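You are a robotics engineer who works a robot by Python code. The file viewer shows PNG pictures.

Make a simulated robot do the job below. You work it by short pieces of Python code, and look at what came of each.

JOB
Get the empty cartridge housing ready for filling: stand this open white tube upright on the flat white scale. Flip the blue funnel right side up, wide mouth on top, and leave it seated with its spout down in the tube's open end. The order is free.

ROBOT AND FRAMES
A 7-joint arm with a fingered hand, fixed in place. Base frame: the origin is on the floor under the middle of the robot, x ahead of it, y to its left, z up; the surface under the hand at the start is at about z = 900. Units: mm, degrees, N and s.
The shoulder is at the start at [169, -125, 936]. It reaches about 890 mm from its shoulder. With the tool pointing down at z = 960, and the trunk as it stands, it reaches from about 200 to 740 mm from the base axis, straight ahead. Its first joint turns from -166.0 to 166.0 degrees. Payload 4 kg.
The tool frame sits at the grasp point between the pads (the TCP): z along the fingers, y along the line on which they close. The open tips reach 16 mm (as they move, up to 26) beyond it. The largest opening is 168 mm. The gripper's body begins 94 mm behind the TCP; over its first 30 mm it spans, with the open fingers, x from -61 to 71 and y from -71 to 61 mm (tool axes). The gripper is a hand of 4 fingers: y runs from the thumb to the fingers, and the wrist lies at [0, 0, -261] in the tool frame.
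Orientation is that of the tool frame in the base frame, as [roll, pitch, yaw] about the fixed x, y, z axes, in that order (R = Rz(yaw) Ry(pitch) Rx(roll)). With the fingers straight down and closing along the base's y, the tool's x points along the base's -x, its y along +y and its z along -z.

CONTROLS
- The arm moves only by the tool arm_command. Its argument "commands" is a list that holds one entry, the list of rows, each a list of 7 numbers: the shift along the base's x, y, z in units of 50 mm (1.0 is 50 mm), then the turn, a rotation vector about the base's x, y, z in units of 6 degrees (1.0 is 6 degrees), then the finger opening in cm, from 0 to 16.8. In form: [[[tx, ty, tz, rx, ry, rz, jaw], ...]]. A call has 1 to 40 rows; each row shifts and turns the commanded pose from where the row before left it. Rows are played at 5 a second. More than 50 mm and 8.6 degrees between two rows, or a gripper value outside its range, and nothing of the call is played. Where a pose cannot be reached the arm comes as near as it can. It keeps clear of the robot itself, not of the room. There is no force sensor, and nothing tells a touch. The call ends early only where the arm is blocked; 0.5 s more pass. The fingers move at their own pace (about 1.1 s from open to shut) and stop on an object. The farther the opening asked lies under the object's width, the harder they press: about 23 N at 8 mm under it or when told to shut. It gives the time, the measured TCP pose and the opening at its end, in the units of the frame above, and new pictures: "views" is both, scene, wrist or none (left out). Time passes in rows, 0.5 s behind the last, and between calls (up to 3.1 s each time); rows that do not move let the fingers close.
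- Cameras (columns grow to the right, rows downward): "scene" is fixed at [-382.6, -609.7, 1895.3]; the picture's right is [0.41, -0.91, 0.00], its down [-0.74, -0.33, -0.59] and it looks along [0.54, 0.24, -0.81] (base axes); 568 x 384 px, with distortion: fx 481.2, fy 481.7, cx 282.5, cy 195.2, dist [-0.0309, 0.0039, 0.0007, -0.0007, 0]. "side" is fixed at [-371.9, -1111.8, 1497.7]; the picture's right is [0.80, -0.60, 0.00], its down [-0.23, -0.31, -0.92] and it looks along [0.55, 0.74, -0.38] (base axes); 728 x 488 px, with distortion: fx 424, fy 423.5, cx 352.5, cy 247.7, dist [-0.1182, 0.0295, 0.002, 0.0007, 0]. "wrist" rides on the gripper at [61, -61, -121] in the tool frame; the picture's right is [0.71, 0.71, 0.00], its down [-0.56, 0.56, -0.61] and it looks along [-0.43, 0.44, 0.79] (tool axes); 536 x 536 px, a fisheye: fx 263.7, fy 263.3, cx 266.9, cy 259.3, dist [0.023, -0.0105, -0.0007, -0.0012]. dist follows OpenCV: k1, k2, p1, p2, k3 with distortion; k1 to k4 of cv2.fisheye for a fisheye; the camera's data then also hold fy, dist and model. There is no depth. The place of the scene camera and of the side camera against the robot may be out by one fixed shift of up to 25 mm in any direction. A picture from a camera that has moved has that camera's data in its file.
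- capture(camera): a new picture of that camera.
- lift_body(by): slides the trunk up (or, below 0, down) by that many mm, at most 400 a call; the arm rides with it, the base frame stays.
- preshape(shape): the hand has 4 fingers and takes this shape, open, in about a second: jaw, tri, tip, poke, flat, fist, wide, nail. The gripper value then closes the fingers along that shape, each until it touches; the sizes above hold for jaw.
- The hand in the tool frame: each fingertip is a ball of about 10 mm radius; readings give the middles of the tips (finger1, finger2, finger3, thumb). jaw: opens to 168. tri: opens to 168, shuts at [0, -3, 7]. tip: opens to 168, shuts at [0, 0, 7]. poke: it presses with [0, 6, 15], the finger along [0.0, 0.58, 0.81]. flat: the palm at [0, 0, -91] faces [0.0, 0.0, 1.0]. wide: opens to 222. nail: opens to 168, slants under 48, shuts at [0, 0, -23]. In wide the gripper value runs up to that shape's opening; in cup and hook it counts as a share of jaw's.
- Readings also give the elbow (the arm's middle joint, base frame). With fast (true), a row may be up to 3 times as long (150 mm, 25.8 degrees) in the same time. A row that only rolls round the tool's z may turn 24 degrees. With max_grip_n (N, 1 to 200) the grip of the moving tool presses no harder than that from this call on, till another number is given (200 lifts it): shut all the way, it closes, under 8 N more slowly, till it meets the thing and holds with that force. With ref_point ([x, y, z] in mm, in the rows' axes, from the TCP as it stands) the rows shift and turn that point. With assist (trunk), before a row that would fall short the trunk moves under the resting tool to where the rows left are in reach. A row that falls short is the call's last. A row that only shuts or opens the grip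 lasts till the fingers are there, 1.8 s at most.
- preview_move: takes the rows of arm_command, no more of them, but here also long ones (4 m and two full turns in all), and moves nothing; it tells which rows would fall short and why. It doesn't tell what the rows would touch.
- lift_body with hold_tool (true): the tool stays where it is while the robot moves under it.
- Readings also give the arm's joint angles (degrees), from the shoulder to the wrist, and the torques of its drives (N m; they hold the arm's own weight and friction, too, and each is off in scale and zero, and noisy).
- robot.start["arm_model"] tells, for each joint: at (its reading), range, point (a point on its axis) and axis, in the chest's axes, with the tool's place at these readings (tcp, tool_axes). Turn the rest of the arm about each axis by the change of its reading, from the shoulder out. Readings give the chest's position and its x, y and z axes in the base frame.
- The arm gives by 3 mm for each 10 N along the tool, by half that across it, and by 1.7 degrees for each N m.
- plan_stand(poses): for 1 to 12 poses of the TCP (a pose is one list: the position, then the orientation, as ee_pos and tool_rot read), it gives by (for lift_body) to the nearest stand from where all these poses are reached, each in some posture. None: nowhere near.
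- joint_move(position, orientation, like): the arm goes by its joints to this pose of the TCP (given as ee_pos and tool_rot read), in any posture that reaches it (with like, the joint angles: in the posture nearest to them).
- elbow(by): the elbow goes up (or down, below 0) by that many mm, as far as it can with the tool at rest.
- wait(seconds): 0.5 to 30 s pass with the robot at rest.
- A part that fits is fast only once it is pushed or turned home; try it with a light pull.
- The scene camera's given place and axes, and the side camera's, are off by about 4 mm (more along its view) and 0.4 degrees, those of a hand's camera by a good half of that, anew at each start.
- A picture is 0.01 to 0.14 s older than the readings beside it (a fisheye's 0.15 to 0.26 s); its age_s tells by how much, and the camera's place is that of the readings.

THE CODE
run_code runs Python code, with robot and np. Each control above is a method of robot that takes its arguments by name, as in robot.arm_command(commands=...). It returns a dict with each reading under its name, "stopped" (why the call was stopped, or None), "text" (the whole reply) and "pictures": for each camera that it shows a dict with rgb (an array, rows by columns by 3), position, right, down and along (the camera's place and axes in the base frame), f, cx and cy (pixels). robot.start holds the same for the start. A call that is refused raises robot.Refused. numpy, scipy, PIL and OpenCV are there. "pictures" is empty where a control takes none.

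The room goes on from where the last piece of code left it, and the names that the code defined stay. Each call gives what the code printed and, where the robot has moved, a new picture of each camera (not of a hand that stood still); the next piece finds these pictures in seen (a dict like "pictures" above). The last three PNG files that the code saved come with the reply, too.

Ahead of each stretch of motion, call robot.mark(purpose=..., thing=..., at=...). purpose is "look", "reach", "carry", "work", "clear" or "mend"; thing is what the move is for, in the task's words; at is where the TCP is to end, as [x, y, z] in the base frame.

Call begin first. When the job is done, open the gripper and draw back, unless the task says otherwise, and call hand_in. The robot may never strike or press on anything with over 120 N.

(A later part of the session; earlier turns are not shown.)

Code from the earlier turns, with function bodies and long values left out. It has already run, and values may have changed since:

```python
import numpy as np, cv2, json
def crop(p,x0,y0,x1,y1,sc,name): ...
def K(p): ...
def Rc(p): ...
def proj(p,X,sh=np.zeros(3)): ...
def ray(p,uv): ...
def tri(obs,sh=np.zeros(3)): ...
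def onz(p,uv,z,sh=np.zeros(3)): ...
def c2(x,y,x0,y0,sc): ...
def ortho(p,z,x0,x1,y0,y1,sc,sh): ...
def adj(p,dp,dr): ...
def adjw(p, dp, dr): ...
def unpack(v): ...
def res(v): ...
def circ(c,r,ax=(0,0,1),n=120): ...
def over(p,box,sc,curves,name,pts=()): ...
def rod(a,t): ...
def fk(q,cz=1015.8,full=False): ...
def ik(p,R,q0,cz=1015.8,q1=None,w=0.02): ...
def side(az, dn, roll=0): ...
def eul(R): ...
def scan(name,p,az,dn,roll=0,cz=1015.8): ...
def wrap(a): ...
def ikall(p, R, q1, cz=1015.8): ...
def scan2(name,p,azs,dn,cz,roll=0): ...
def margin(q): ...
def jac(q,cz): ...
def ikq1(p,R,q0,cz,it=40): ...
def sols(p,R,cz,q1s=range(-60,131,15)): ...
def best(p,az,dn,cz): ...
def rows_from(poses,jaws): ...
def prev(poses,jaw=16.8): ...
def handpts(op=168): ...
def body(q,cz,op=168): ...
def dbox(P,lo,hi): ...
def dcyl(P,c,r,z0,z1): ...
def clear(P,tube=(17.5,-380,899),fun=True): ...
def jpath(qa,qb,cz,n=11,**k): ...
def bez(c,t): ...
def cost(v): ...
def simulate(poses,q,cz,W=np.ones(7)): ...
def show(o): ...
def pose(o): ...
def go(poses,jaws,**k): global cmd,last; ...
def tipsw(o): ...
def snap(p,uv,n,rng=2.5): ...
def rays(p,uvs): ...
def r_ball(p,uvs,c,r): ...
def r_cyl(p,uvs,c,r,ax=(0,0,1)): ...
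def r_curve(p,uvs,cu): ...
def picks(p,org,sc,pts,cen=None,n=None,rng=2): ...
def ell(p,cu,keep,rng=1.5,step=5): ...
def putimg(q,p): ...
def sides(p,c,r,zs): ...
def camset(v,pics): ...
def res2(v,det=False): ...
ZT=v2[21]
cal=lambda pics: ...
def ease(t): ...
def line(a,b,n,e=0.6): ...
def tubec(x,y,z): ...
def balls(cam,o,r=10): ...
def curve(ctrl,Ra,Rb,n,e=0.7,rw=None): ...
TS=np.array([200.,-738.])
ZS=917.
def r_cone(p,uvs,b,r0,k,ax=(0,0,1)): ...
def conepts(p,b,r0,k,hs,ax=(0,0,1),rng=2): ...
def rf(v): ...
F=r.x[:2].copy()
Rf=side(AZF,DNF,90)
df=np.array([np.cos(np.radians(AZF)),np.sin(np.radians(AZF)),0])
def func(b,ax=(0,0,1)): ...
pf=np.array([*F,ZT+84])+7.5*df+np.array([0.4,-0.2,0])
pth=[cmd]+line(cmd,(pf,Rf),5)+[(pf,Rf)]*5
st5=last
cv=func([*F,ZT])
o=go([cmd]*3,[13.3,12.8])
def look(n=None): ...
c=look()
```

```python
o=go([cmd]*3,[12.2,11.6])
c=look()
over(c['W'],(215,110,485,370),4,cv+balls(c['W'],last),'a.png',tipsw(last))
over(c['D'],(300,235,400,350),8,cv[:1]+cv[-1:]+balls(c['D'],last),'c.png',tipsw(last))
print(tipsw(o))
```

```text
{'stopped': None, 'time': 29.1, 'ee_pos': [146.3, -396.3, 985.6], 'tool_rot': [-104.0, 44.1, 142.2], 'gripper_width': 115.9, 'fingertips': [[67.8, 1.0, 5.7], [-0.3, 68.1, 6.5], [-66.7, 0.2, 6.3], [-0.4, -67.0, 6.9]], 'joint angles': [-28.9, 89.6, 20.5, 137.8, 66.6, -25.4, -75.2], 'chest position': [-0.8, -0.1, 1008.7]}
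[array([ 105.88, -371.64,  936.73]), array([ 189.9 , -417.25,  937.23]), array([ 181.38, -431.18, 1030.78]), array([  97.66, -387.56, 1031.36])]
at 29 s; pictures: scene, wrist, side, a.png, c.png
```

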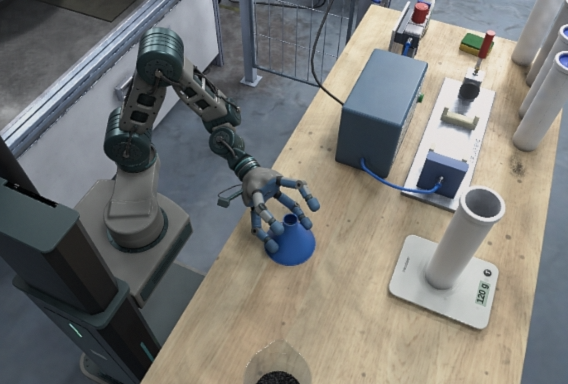

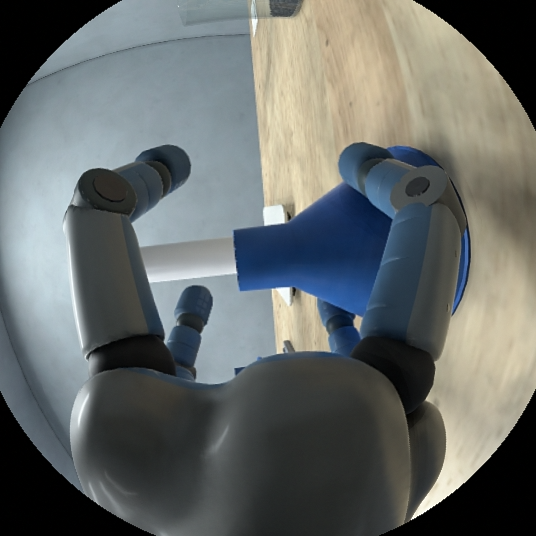

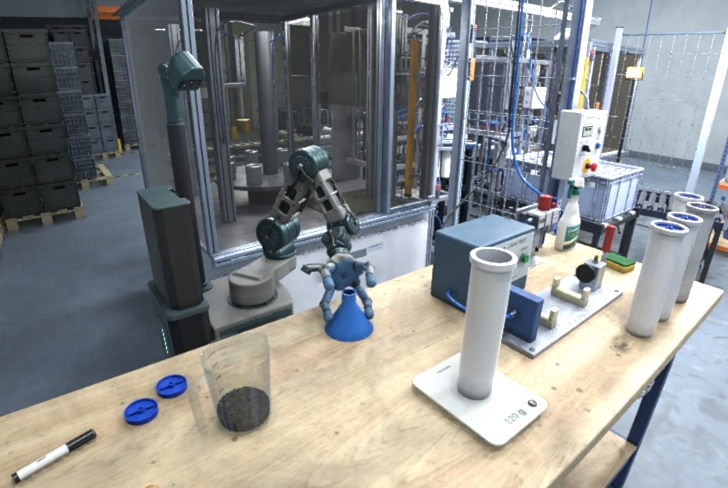

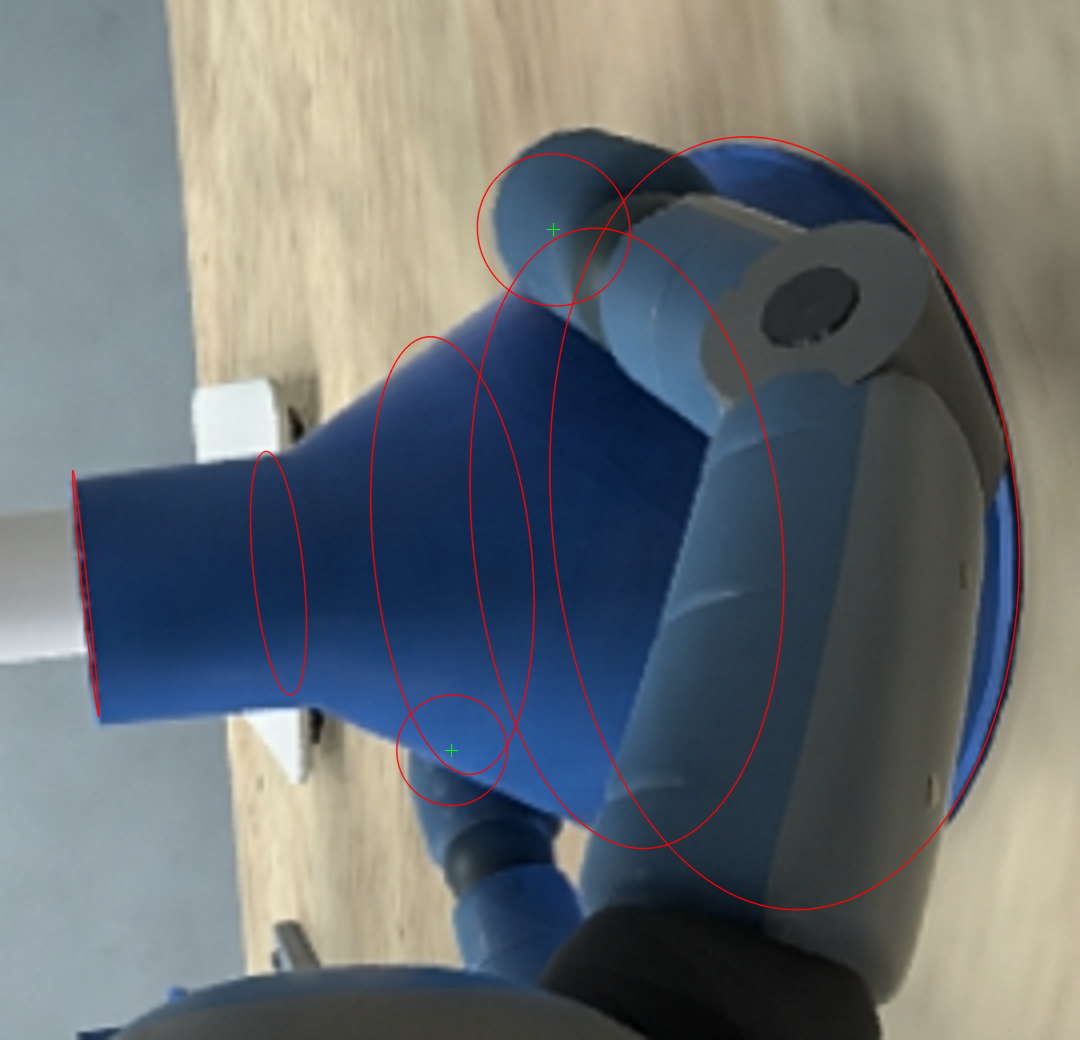

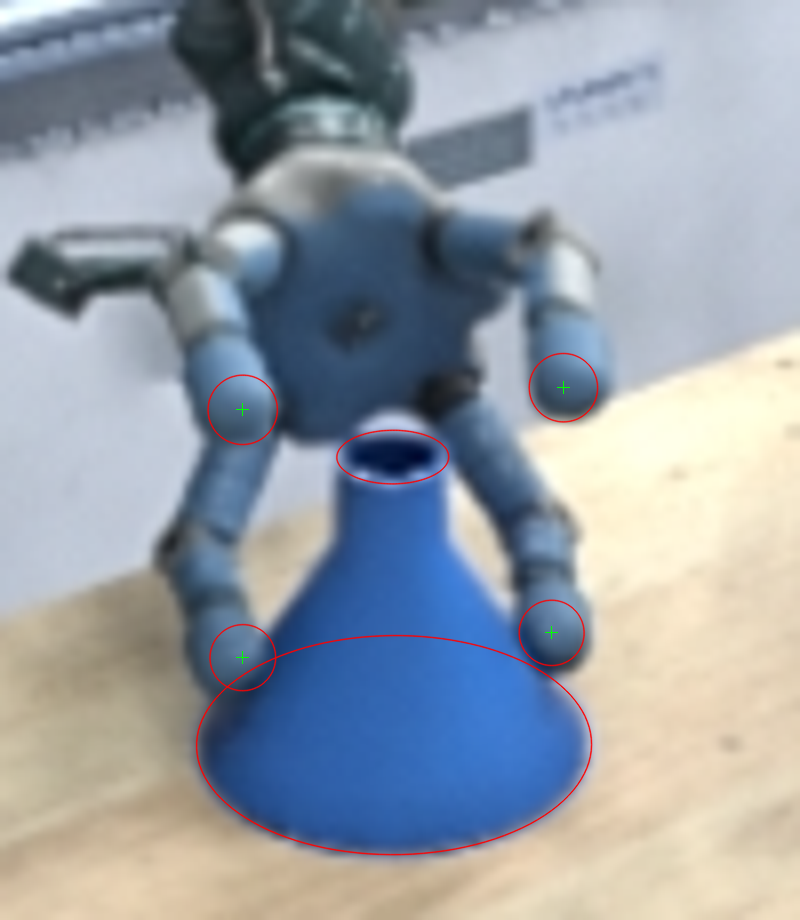

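```python
pic6=dict(seen);st6=last
o=go([cmd]*3,[11.1,10.6])
c=look()
over(c['W'],(215,110,485,370),4,cv+balls(c['W'],last),'a.png',tipsw(last))
over(c['D'],(300,235,400,350),8,cv[:1]+cv[-1:]+balls(c['D'],last),'c.png',tipsw(last))
print(tipsw(o));print(o['joint torques'],st6['joint torques'],st5['joint torques'])
```

```text
{'stopped': None, 'time': 30.4, 'ee_pos': [146.0, -395.6, 985.2], 'tool_rot': [-104.2, 44.0, 142.1], 'gripper_width': 108.4, 'fingertips': [[65.6, 0.1, 6.7], [0.0, 65.9, 6.6], [-62.3, -0.5, 7.4], [-0.6, -62.6, 6.8]], 'joint angles': [-28.9, 89.6, 20.4, 137.9, 66.4, -25.4, -75.3], 'chest position': [-0.7, 0.1, 1008.7]}
[array([ 105.74, -372.46,  938.38]), array([ 187.91, -415.85,  938.08]), array([ 177.61, -429.45, 1027.52]), array([ 100.51, -388.  , 1028.07])]
[-1.42, -0.03, -11.92, -2.31, 1.67, -0.34, -0.1] [-1.68, -0.33, -11.53, -2.46, 1.71, -0.32, 0.02] [-1.42, 0.02, -13.61, -3.12, 2.75, -0.8, 0.03]
at 30 s; pictures: scene, wrist, side, a.png, c.png
```

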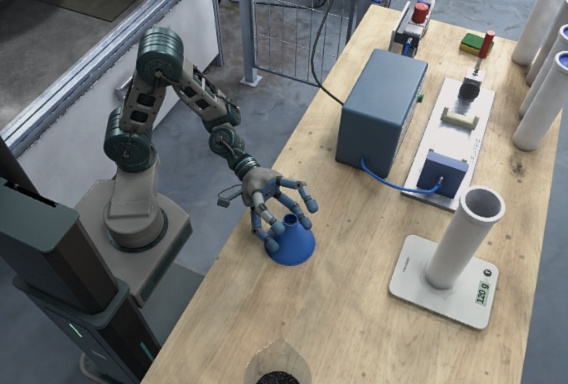

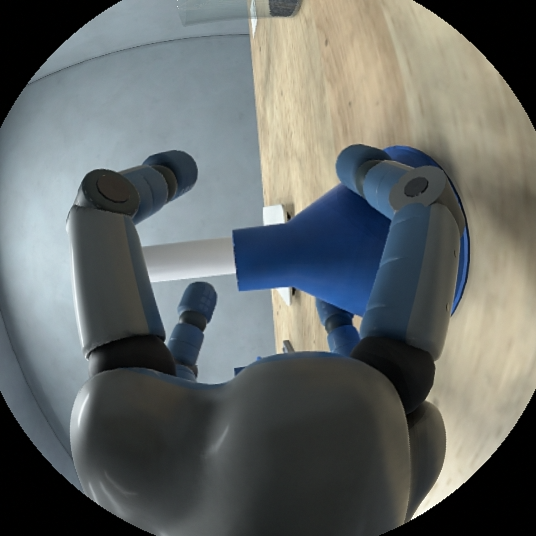

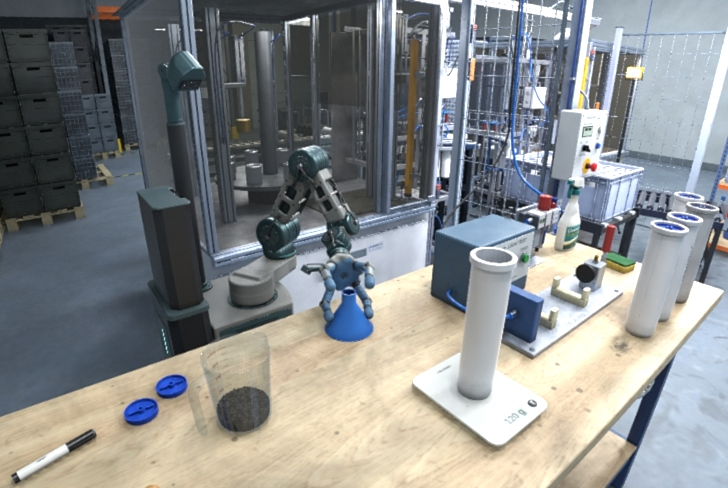

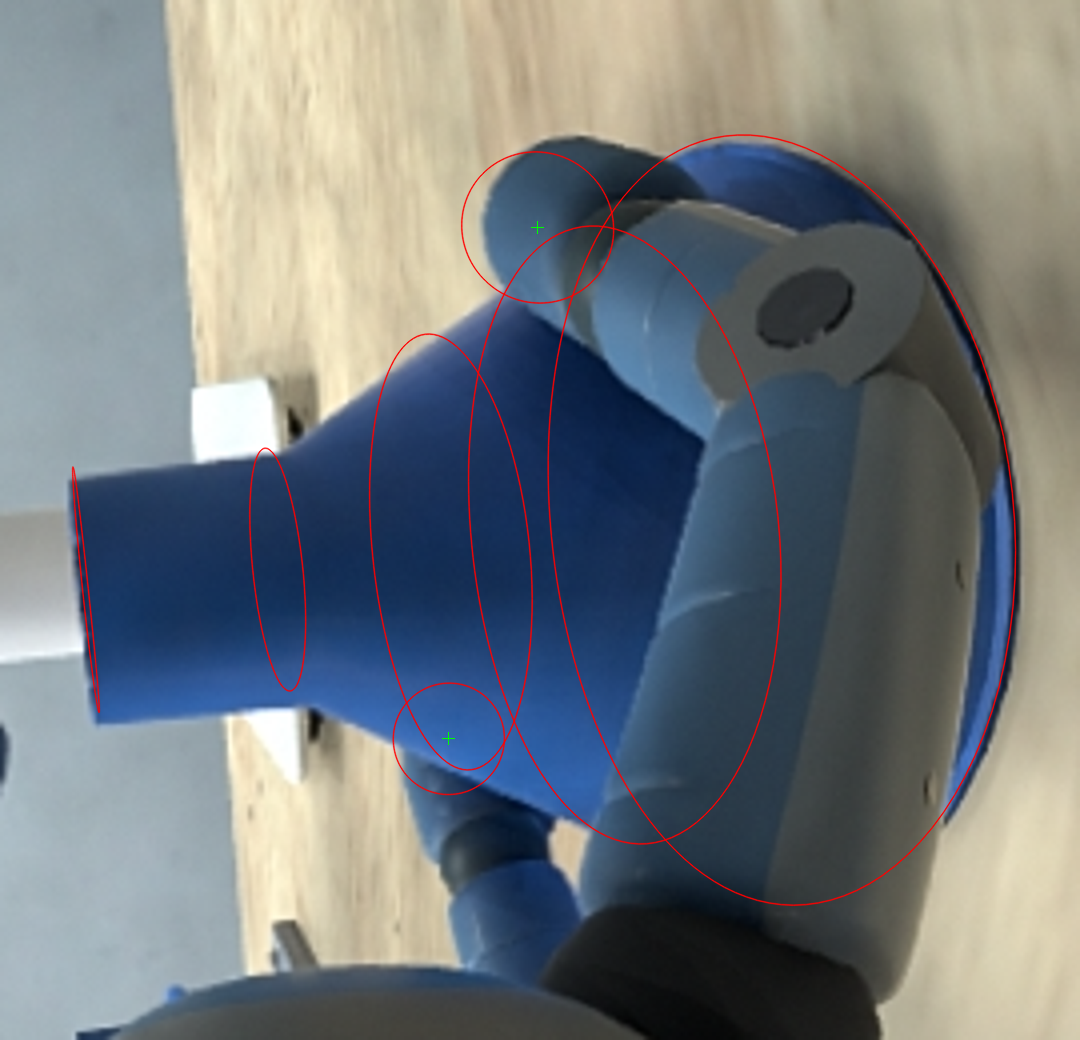

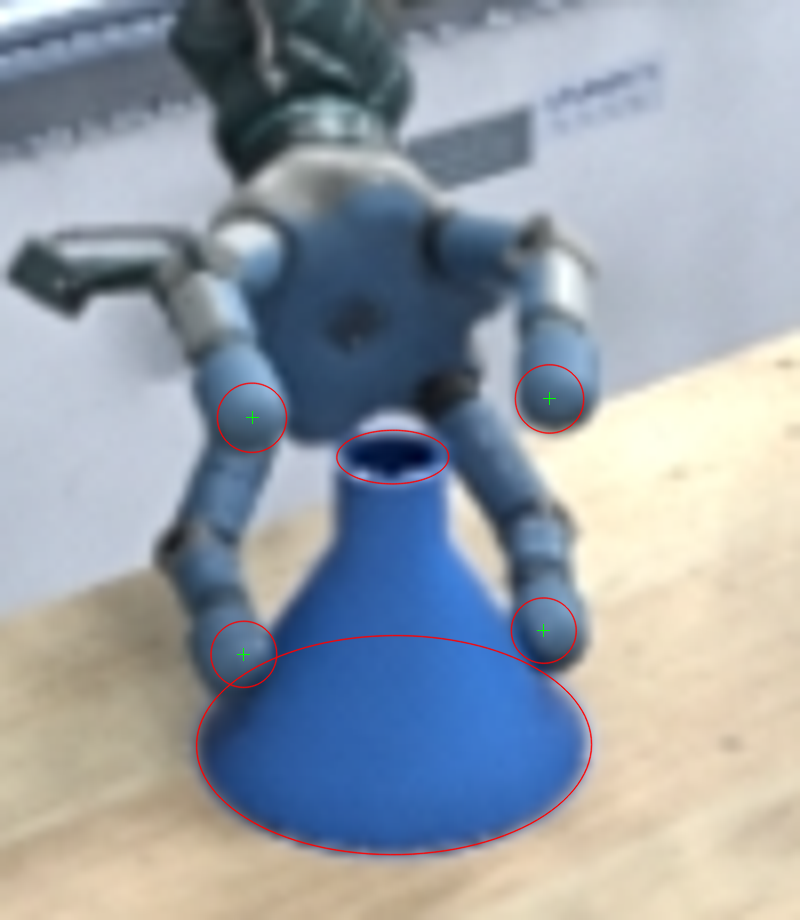

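```python
pic7=dict(seen);st7=last
robot.mark(purpose='carry',thing='blue funnel',at=[float(x) for x in (pf+[0,0,20]).round(0)])
o=go([cmd]+line(cmd,(pf+[0,0,20],Rf),4),10.6)
c=look()
cv=func([*F,ZT+19])
over(c['W'],(215,110,485,370),4,cv+balls(c['W'],last),'a.png',tipsw(last))
over(c['D'],(300,235,400,350),8,cv[:1]+cv[-1:]+balls(c['D'],last),'c.png',tipsw(last))
print(tipsw(o));print(o['joint torques'])
```

```text
{'stopped': None, 'time': 31.7, 'ee_pos': [146.9, -395.7, 1003.2], 'tool_rot': [-104.2, 43.9, 142.2], 'gripper_width': 105.3, 'fingertips': [[61.3, 0.0, 6.5], [0.5, 61.1, 6.6], [-62.3, -0.5, 7.4], [-0.6, -62.6, 6.8]], 'joint angles': [-28.1, 88.9, 15.3, 137.9, 64.2, -23.4, -80.5], 'chest position': [-0.7, -0.2, 1008.6]}
[array([ 109.01, -374.28,  959.55]), array([ 185.22, -414.55,  959.01]), array([ 178.63, -429.54, 1045.44]), array([ 101.45, -388.23, 1046.14])]
[-0.95, -0.02, -12.31, -3.47, 2.75, -0.99, 0.04]
at 32 s; pictures: scene, wrist, side, a.png, c.png
```

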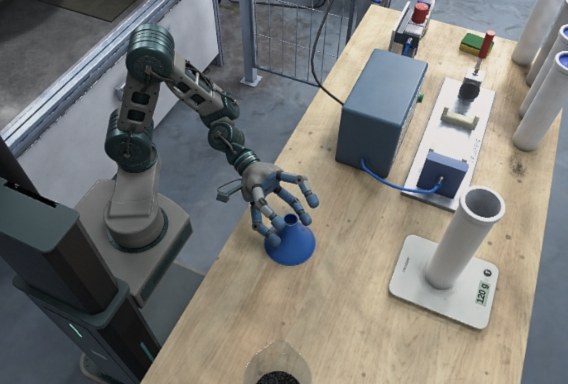

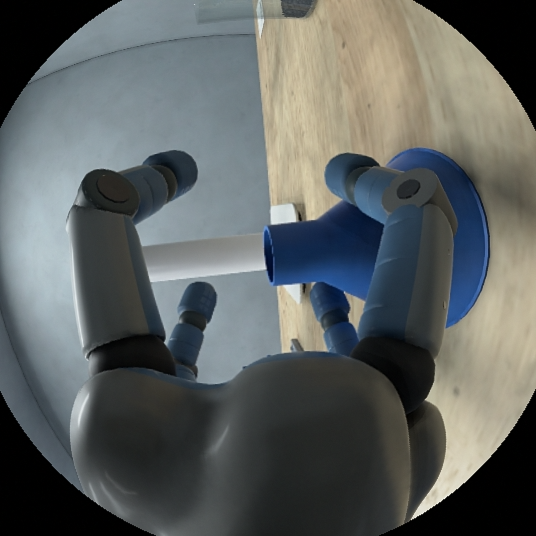

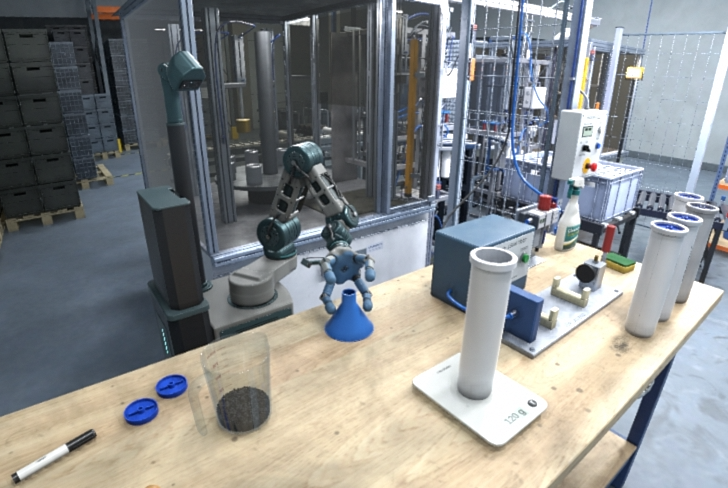

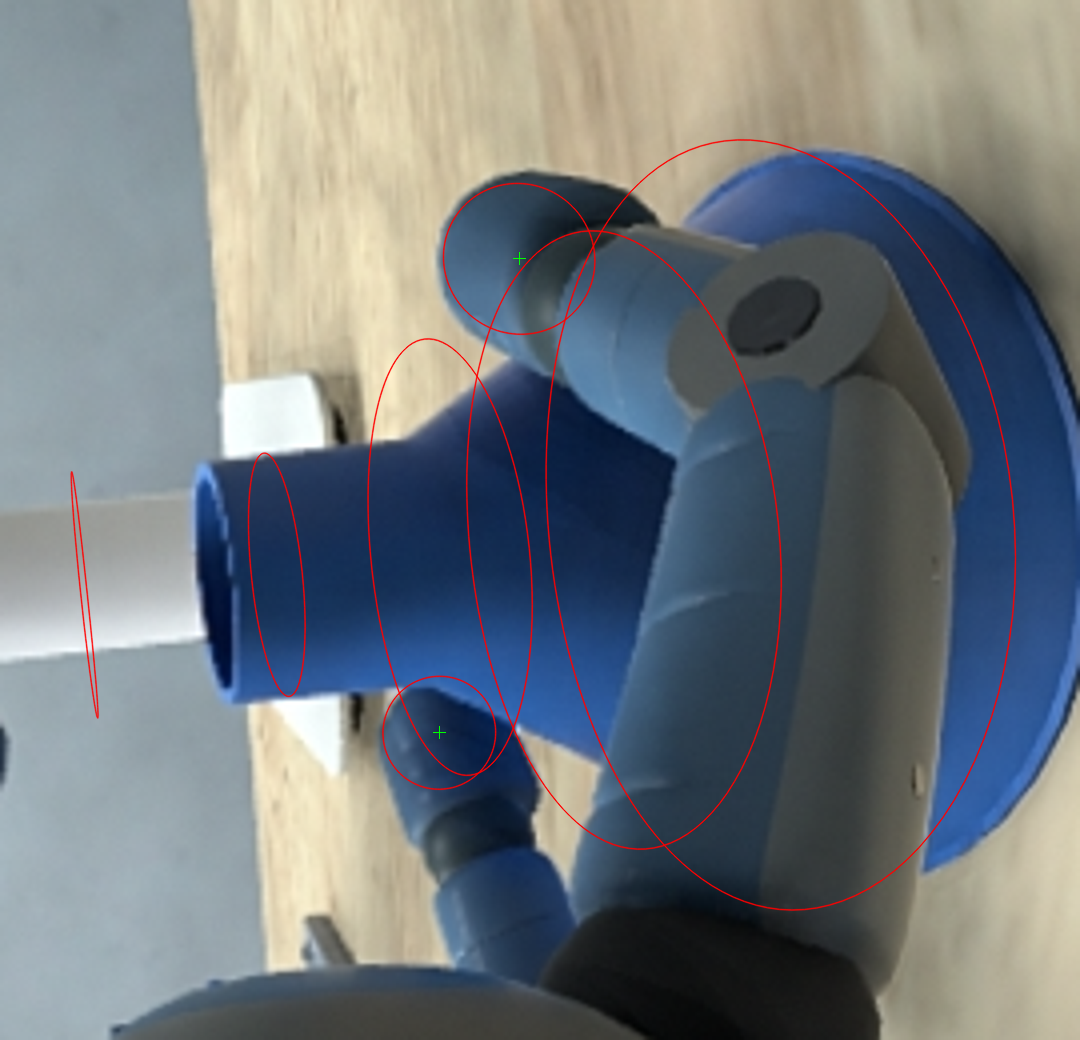

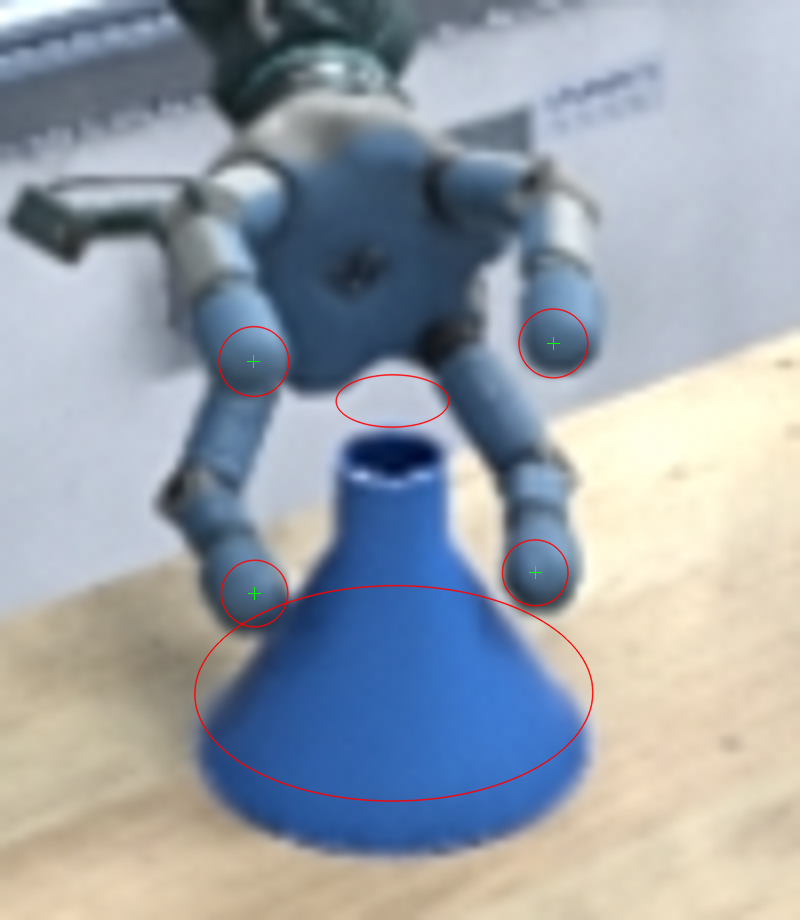

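```python
c=look();over(c['W'],(215,110,515,370),4,func([*F,ZT]),'a.png')
UP=np.array([0,0,1.]);A_SP=24.5;HP=87.
def hd(az): return np.array([np.cos(np.radians(az)),np.sin(np.radians(az)),0])
pin_t=np.array([A_SP/2**.5,A_SP/2**.5,6.3])   # middle between finger1 and finger2 tips, tool frame
psp=np.array([*F,ZT+HP])-Rf@pin_t;print('spout grasp',psp,cmd[0])
def tilt_pose(phi,piv,az,cl):
    ph=np.radians(phi);P=piv+hd(az)*(HP*np.sin(ph)-62*np.cos(ph))+UP*(HP*np.cos(ph)+62*np.sin(ph)+cl)
    rig=phi if phi<68 else 68+22*np.sin(min(1,(phi-68)/34.5)*np.pi/2)
    R=side(az,10+rig,90);return P-R@pin_t,R
def tp(phi):
    az=-118+10*ease(min(1,phi/60));cl=4*ease(min(1,phi/8))*(1-ease(np.clip((phi-55)/25,0,1)))
    piv=np.array([*F,ZT])+62*hd(az);return tilt_pose(phi,piv,az,cl)
phs=[0,3,8,14,21,28,35,42,48,53,56,59,64,70,77,84,91,98,104,109,112]
tpath=[tp(p) for p in phs]
qs=simulate([cmd]+tpath,last['joint angles'],1008.6)
H=handpts(42)
for ph,(p,R),q in list(zip(phs,tpath,qs))[::2]: print(ph,p.round(0),q.round(0),clear(body(q,1008.6,42),tube=(*TS,ZS),fun=False))
azl=-108;piv=np.array([*F,ZT])+62*hd(azl)
def wallR(az,dn,flip=0): return side(az,dn,flip+45)
print(wallR(-90,0,90).round(2),wallR(-90,0,0).round(2))
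ax_l=hd(azl)*np.cos(np.radians(24.2))-UP*np.sin(np.radians(24.2));up_l=hd(azl)*np.sin(np.radians(24.2))+UP*np.cos(np.radians(24.2));b_l=piv+62*up_l
gp=b_l+15*ax_l+(61-0.61*15)*up_l;print('wall point',gp)
for fl in (0,180):
  Rw=wallR(azl,55.7,fl+90);
  for cz in (1008,1100):
    print('grasp',fl,cz,[q.round(0) for q in sols(gp,Rw,cz,(-15,15,45))])
    for azi in (-80,-95):
        Ri=wallR(azi,58.5,fl+270);gi=np.array([*TS,ZS+288+51-15])-52*hd(azi)
        print('  insert',azi,[q.round(0) for q in sols(gi,Ri,cz,(45,75))],'above',[q.round(0) for q in sols(gi+[0,0,62],Ri,cz,(75,))])
print(prev([cmd]+tpath))
```

```text
spout grasp [ 150.84 -387.61 1011.53] [ 146.8  -396.16 1003.31]
0 [ 151. -388. 1012.] [-30.  88.  14. 139.  65. -21. -80.] {'table': 74, 'box': 201, 'fix': 199, 'beaker': 250, 'tube': 286}
8 [ 143. -402. 1023.] [-24.  91.   2. 135.  49. -13. -99.] {'table': 89, 'box': 203, 'fix': 199, 'beaker': 236, 'tube': 270}
21 [ 132. -428. 1031.] [ -15.   96.   -6.  126.   29.    5. -118.] {'table': 97, 'box': 211, 'fix': 201, 'beaker': 215, 'tube': 244}
35 [ 122. -458. 1032.] [  -5.   98.   -3.  112.   15.   27. -128.] {'table': 100, 'box': 224, 'fix': 205, 'beaker': 199, 'tube': 214}
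48 [ 116. -486. 1026.] [   7.   92.    4.   97.    8.   47. -132.] {'table': 97, 'box': 240, 'fix': 210, 'beaker': 188, 'tube': 188}
56 [ 113. -503. 1019.] [  14.   87.   10.   88.    6.   58. -133.] {'table': 92, 'box': 249, 'fix': 214, 'beaker': 170, 'tube': 173}
64 [ 108. -518. 1009.] [  21.   80.   17.   79.    5.   69. -133.] {'table': 85, 'box': 258, 'fix': 219, 'beaker': 153, 'tube': 155}
77 [ 101. -539.  987.] [  34.   67.   28.   65.    4.   84. -132.] {'table': 67, 'box': 272, 'fix': 228, 'beaker': 128, 'tube': 128}
91 [  96. -556.  963.] [ 73.  26.  26.  74. -30.  88. -96.] {'table': 19, 'box': 285, 'fix': 236, 'beaker': 112, 'tube': 103}
104 [  92. -567.  940.] [  69.   32.   30.   71.  -27.   88. -101.] {'table': 19, 'box': 295, 'fix': 245, 'beaker': 102, 'tube': 101}
112 [  91. -571.  926.] [ 91.   3.  36.  66. -49.  87. -72.] {'table': 4, 'box': 293, 'fix': 241, 'beaker': 110, 'tube': 87}
[[-0.  1.  0.]
 [-0.  0. -1.]
 [-1. -0.  0.]] [[-1. -0.  0.]
 [-0. -0. -1.]
 [ 0. -1.  0.]]
wall point [ 112.11 -505.7   997.  ]
grasp 0 1008 [array([-15., 112.,  21.,  82.,   8.,  43., -87.]), array([ 15.,  85.,   2., 106.,   6.,  37., -87.]), array([ 45.,  46., -15., 124.,  12.,  37., -83.])]
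  insert -80 [] above []
  insert -95 [] above []
grasp 0 1100 [array([-15., 113.,  26.,  94.,   7.,  27., -84.]), array([ 15.,  85.,   9., 117.,   5.,  19., -85.]), array([ 45.,  47.,  -7., 136.,  10.,  17., -79.])]
  insert -80 [array([75.,  7., 26., 42., -5., 81., 94.]), array([75., -0., 31., 32., 32., 85., 62.])] above []
  insert -95 [] above []
grasp 180 1008 [array([-15., 112.,  21.,  82.,   8.,  43.,  93.]), array([ 15.,  85.,   2., 106.,   6.,  37.,  93.]), array([ 45.,  46., -15., 124.,  12.,  37.,  97.])]
  insert -80 [] above []
  insert -95 [] above []
grasp 180 1100 [array([-15., 113.,  26.,  94.,   7.,  27.,  96.]), array([ 15.,  85.,   9., 117.,   5.,  19.,  95.]), array([ 45.,  47.,  -7., 136.,  10.,  17., 101.])]
  insert -80 [array([ 75.,   7.,  26.,  42.,  -5.,  81., -86.]), array([  75.,   -0.,   31.,   32.,   32.,   85., -118.])] above []
  insert -95 [] above []
every row is in reach
at 32 s; pictures: scene, wrist, side, a.png
```

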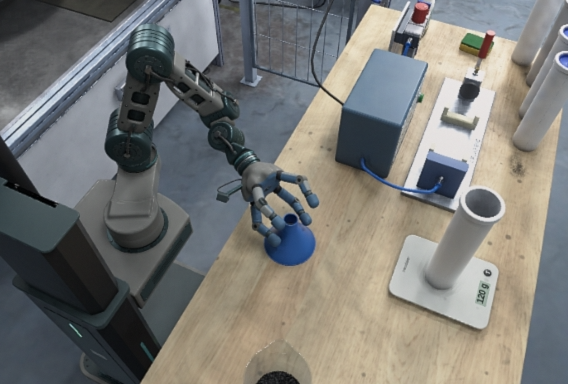

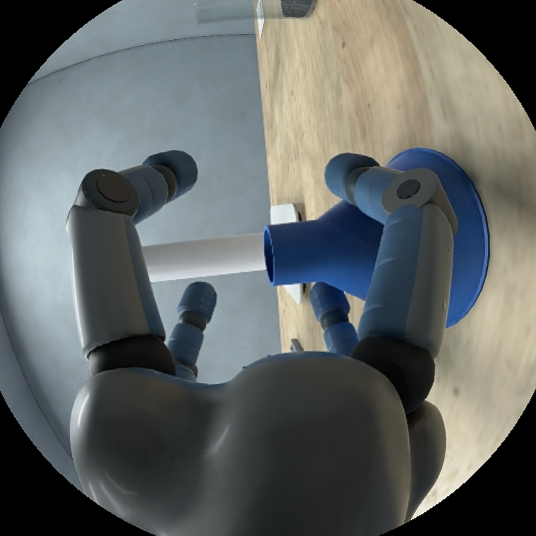

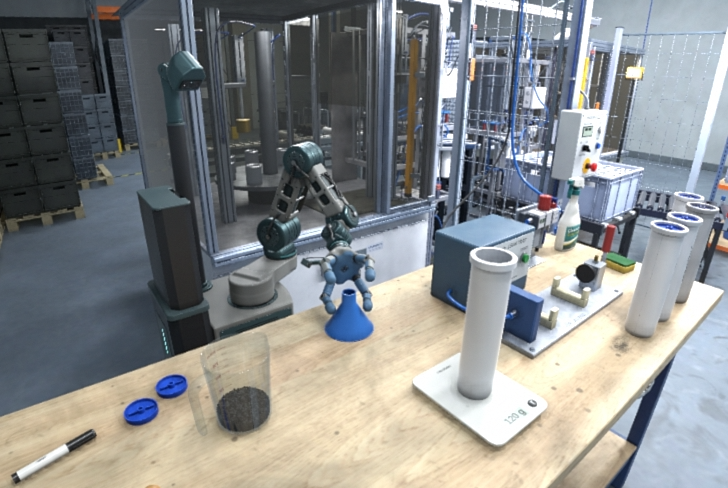

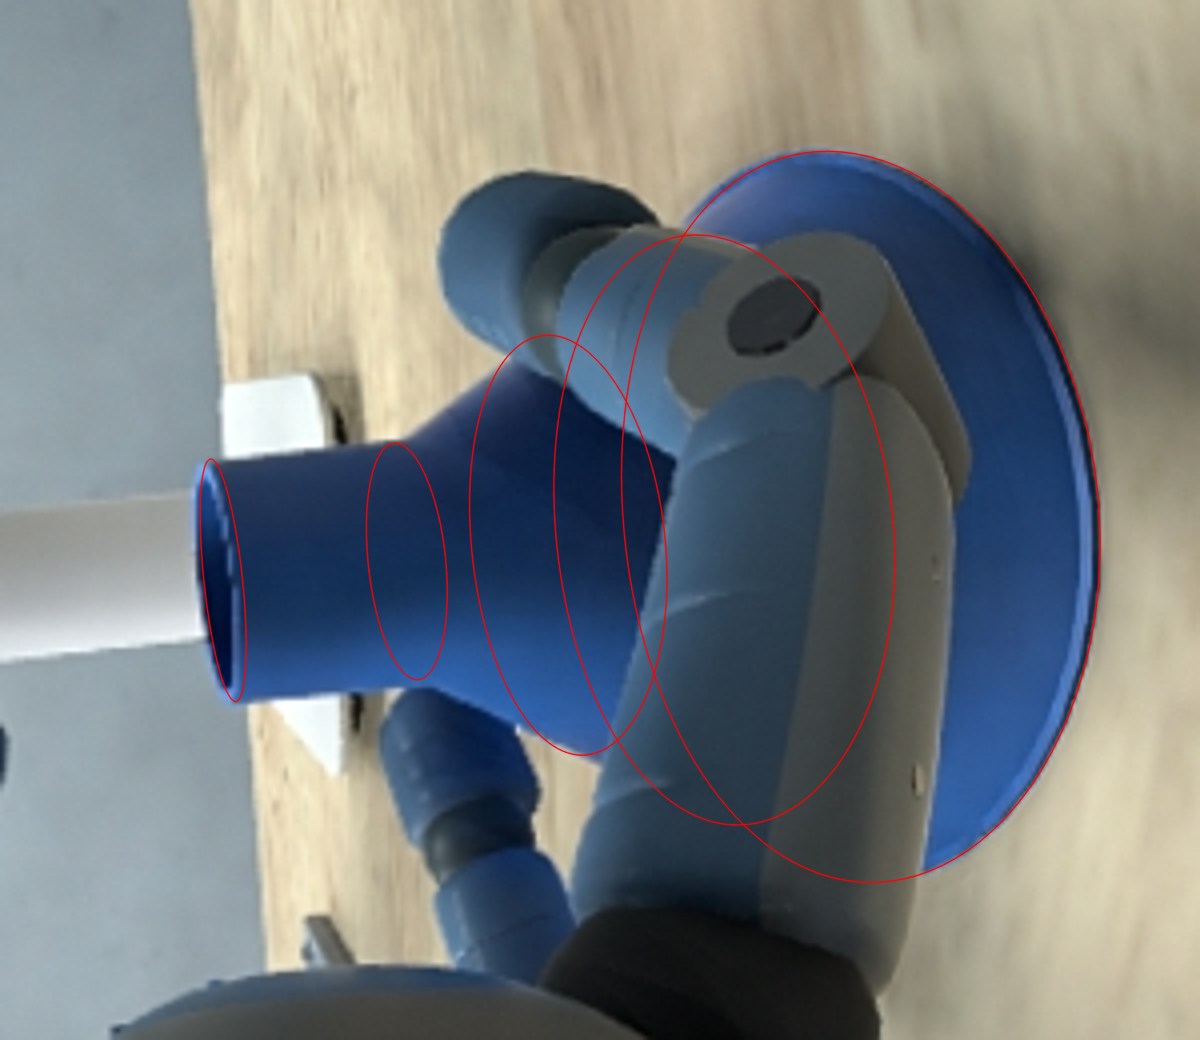

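```python
def tilt_pose(phi,piv,az,cl):
    ph=np.radians(phi);P=piv+hd(az)*(HP*np.sin(ph)-62*np.cos(ph))+UP*(HP*np.cos(ph)+62*np.sin(ph)+cl)
    rig=phi if phi<66 else 66+17*np.sin(min(1,(phi-66)/26.7)*np.pi/2)
    R=side(az,10+rig,90);return P-R@pin_t,R
def tp(phi):
    az=-118+10*ease(min(1,phi/60));cl=5*ease(min(1,phi/8))*(1-ease(np.clip((phi-60)/22,0,1)))
    piv=np.array([*F,ZT])+(62-70*ease(np.clip((phi-4)/72,0,1)))*hd(az);return tilt_pose(phi,piv,az,cl)
tpath=[tp(p) for p in phs]
qs=simulate([cmd]+tpath,last['joint angles'],1008.6)
for ph,(p,R),q in list(zip(phs,tpath,qs))[::2]: print(ph,p.round(0),q.round(0),clear(body(q,1008.6,42),tube=(*TS,ZS),fun=False))
t_=prev([cmd]+tpath);print(t_);assert t_.startswith('every')
robot.mark(purpose='mend',thing='blue funnel',at=[float(x) for x in psp.round(0)])
o=go([cmd]+line(cmd,(psp,Rf),3)+[(psp,Rf)]*3,[10.0,8.8,7.4,6.0,5.0,4.0])
c=look()
over(c['W'],(170,130,515,370),3,func([*F,ZT])+balls(c['W'],last),'a.png',tipsw(last))
over(c['D'],(300,235,400,350),8,func([*F,ZT])[::4]+balls(c['D'],last),'c.png',tipsw(last))
print(tipsw(o))
```

```text
0 [ 151. -388. 1012.] [-30.  88.  14. 139.  65. -21. -80.] {'table': 74, 'box': 201, 'fix': 199, 'beaker': 250, 'tube': 286}
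8 [ 144. -401. 1024.] [-24.  91.   1. 135.  49. -13. -99.] {'table': 90, 'box': 203, 'fix': 199, 'beaker': 237, 'tube': 271}
21 [ 136. -419. 1032.] [ -17.   96.   -7.  127.   31.    6. -118.] {'table': 98, 'box': 209, 'fix': 200, 'beaker': 222, 'tube': 252}
35 [ 133. -432. 1033.] [  -8.   99.   -7.  115.   17.   27. -127.] {'table': 101, 'box': 218, 'fix': 203, 'beaker': 214, 'tube': 237}
48 [ 132. -442. 1027.] [   0.   97.   -2.  104.    9.   46. -131.] {'table': 98, 'box': 226, 'fix': 204, 'beaker': 209, 'tube': 226}
56 [ 130. -449. 1020.] [   6.   93.    3.   97.    7.   57. -132.] {'table': 93, 'box': 232, 'fix': 204, 'beaker': 202, 'tube': 220}
64 [ 128. -456. 1011.] [  11.   89.    8.   89.    5.   67. -133.] {'table': 86, 'box': 238, 'fix': 205, 'beaker': 188, 'tube': 210}
77 [ 123. -472.  988.] [  21.   81.   18.   79.    2.   79. -131.] {'table': 68, 'box': 250, 'fix': 207, 'beaker': 158, 'tube': 185}
91 [ 118. -489.  965.] [  28.   75.   25.   73.   -3.   85. -127.] {'table': 45, 'box': 260, 'fix': 212, 'beaker': 137, 'tube': 158}
104 [ 114. -500.  943.] [  28.   75.   28.   73.   -2.   82. -128.] {'table': 24, 'box': 263, 'fix': 216, 'beaker': 130, 'tube': 149}
112 [ 113. -504.  929.] [  28.   75.   30.   73.   -2.   80. -128.] {'table': 10, 'box': 265, 'fix': 216, 'beaker': 128, 'tube': 145}
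every row is in reach
{'stopped': None, 'time': 39.1, 'ee_pos': [151.1, -387.0, 1011.7], 'tool_rot': [-104.2, 43.9, 142.2], 'gripper_width': 52.7, 'fingertips': [[33.8, -0.3, 5.7], [-0.2, 35.6, 5.0], [-19.2, -0.3, -1.5], [0.3, -25.3, 1.7]], 'joint angles': [-29.4, 88.3, 13.4, 138.5, 64.9, -21.3, -81.0], 'chest position': [-0.7, -0.2, 1008.6]}
[array([ 129.03, -376.97,  987.47]), array([ 173.18, -399.21,  986.09]), array([ 162.52, -394.11, 1025.49]), array([ 132.91, -382.83, 1028.86])]
at 41 s; pictures: scene, wrist, side, a.png, c.png
```

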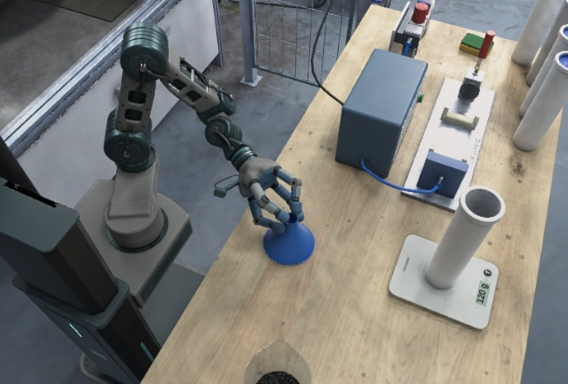

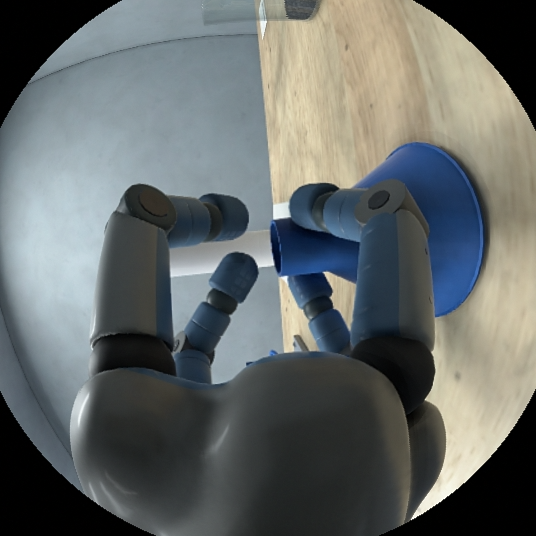

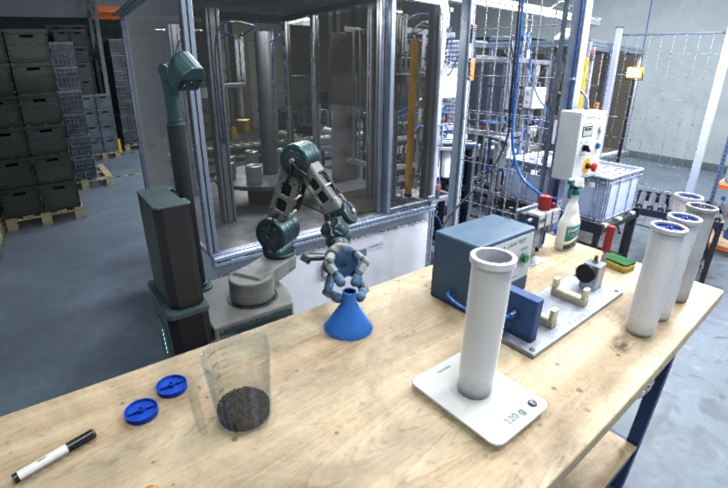

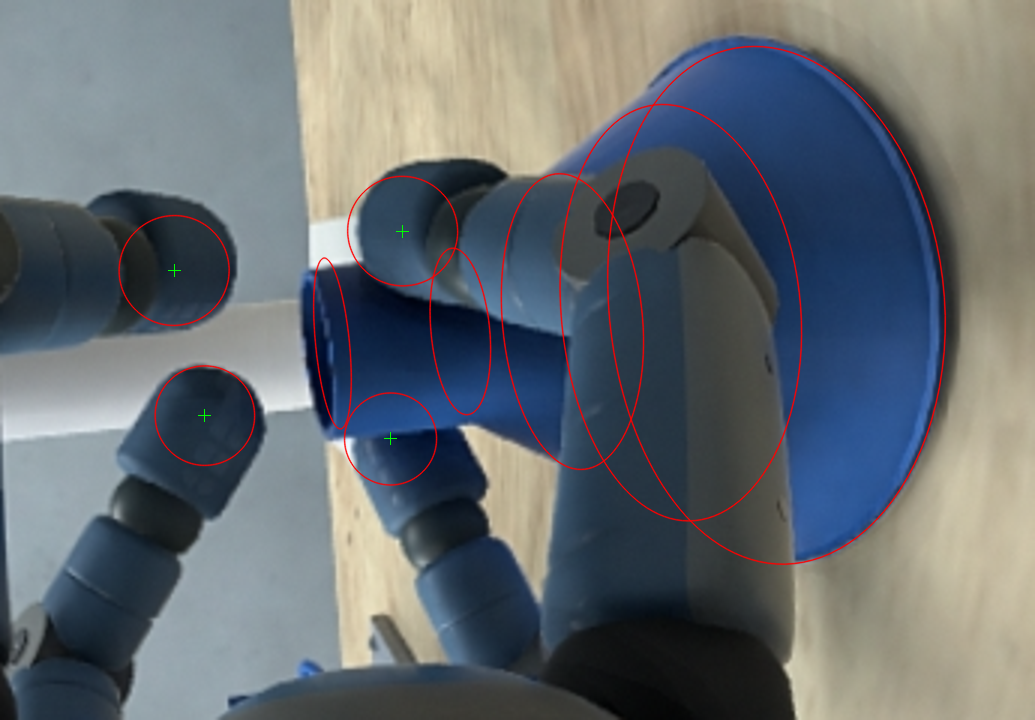

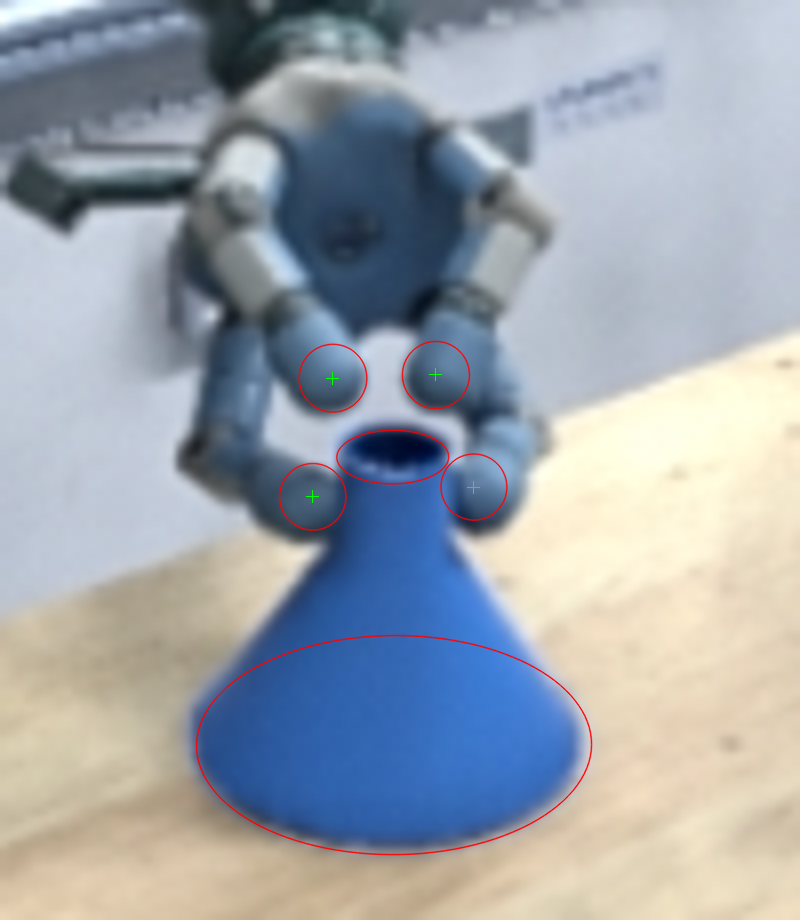

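```python
robot.mark(purpose='work',thing='blue funnel',at=[float(x) for x in tpath[-1][0].round(0)])
o=go([cmd]+tpath[1:11],4.0)
c=look()
p,R=pose(o);Rrel=R@Rf.T;axn=Rrel@UP;Pn=p+R@pin_t;bn=Pn-85*axn
cv=func(bn,axn)
over(c['W'],(170,100,536,400),3,cv,'a.png',tipsw(last))
over(c['D'],(290,225,410,365),7,cv,'c.png',tipsw(last))
over(c['S'],(235,180,365,300),7,cv,'b.png',tipsw(last))
```

```text
{'stopped': None, 'time': 44.0, 'ee_pos': [129.7, -449.5, 1021.9], 'tool_rot': [-162.6, 16.7, 119.6], 'gripper_width': 52.5, 'fingertips': [[33.8, -0.3, 5.7], [-0.2, 35.6, 5.0], [-19.2, -0.3, -1.5], [0.3, -25.3, 1.7]], 'joint angles': [8.7, 90.5, 1.1, 99.1, 6.4, 55.9, -132.2], 'chest position': [-0.4, -0.1, 1014.4]}
at 46 s; pictures: scene, wrist, side, a.png, c.png, b.png
```

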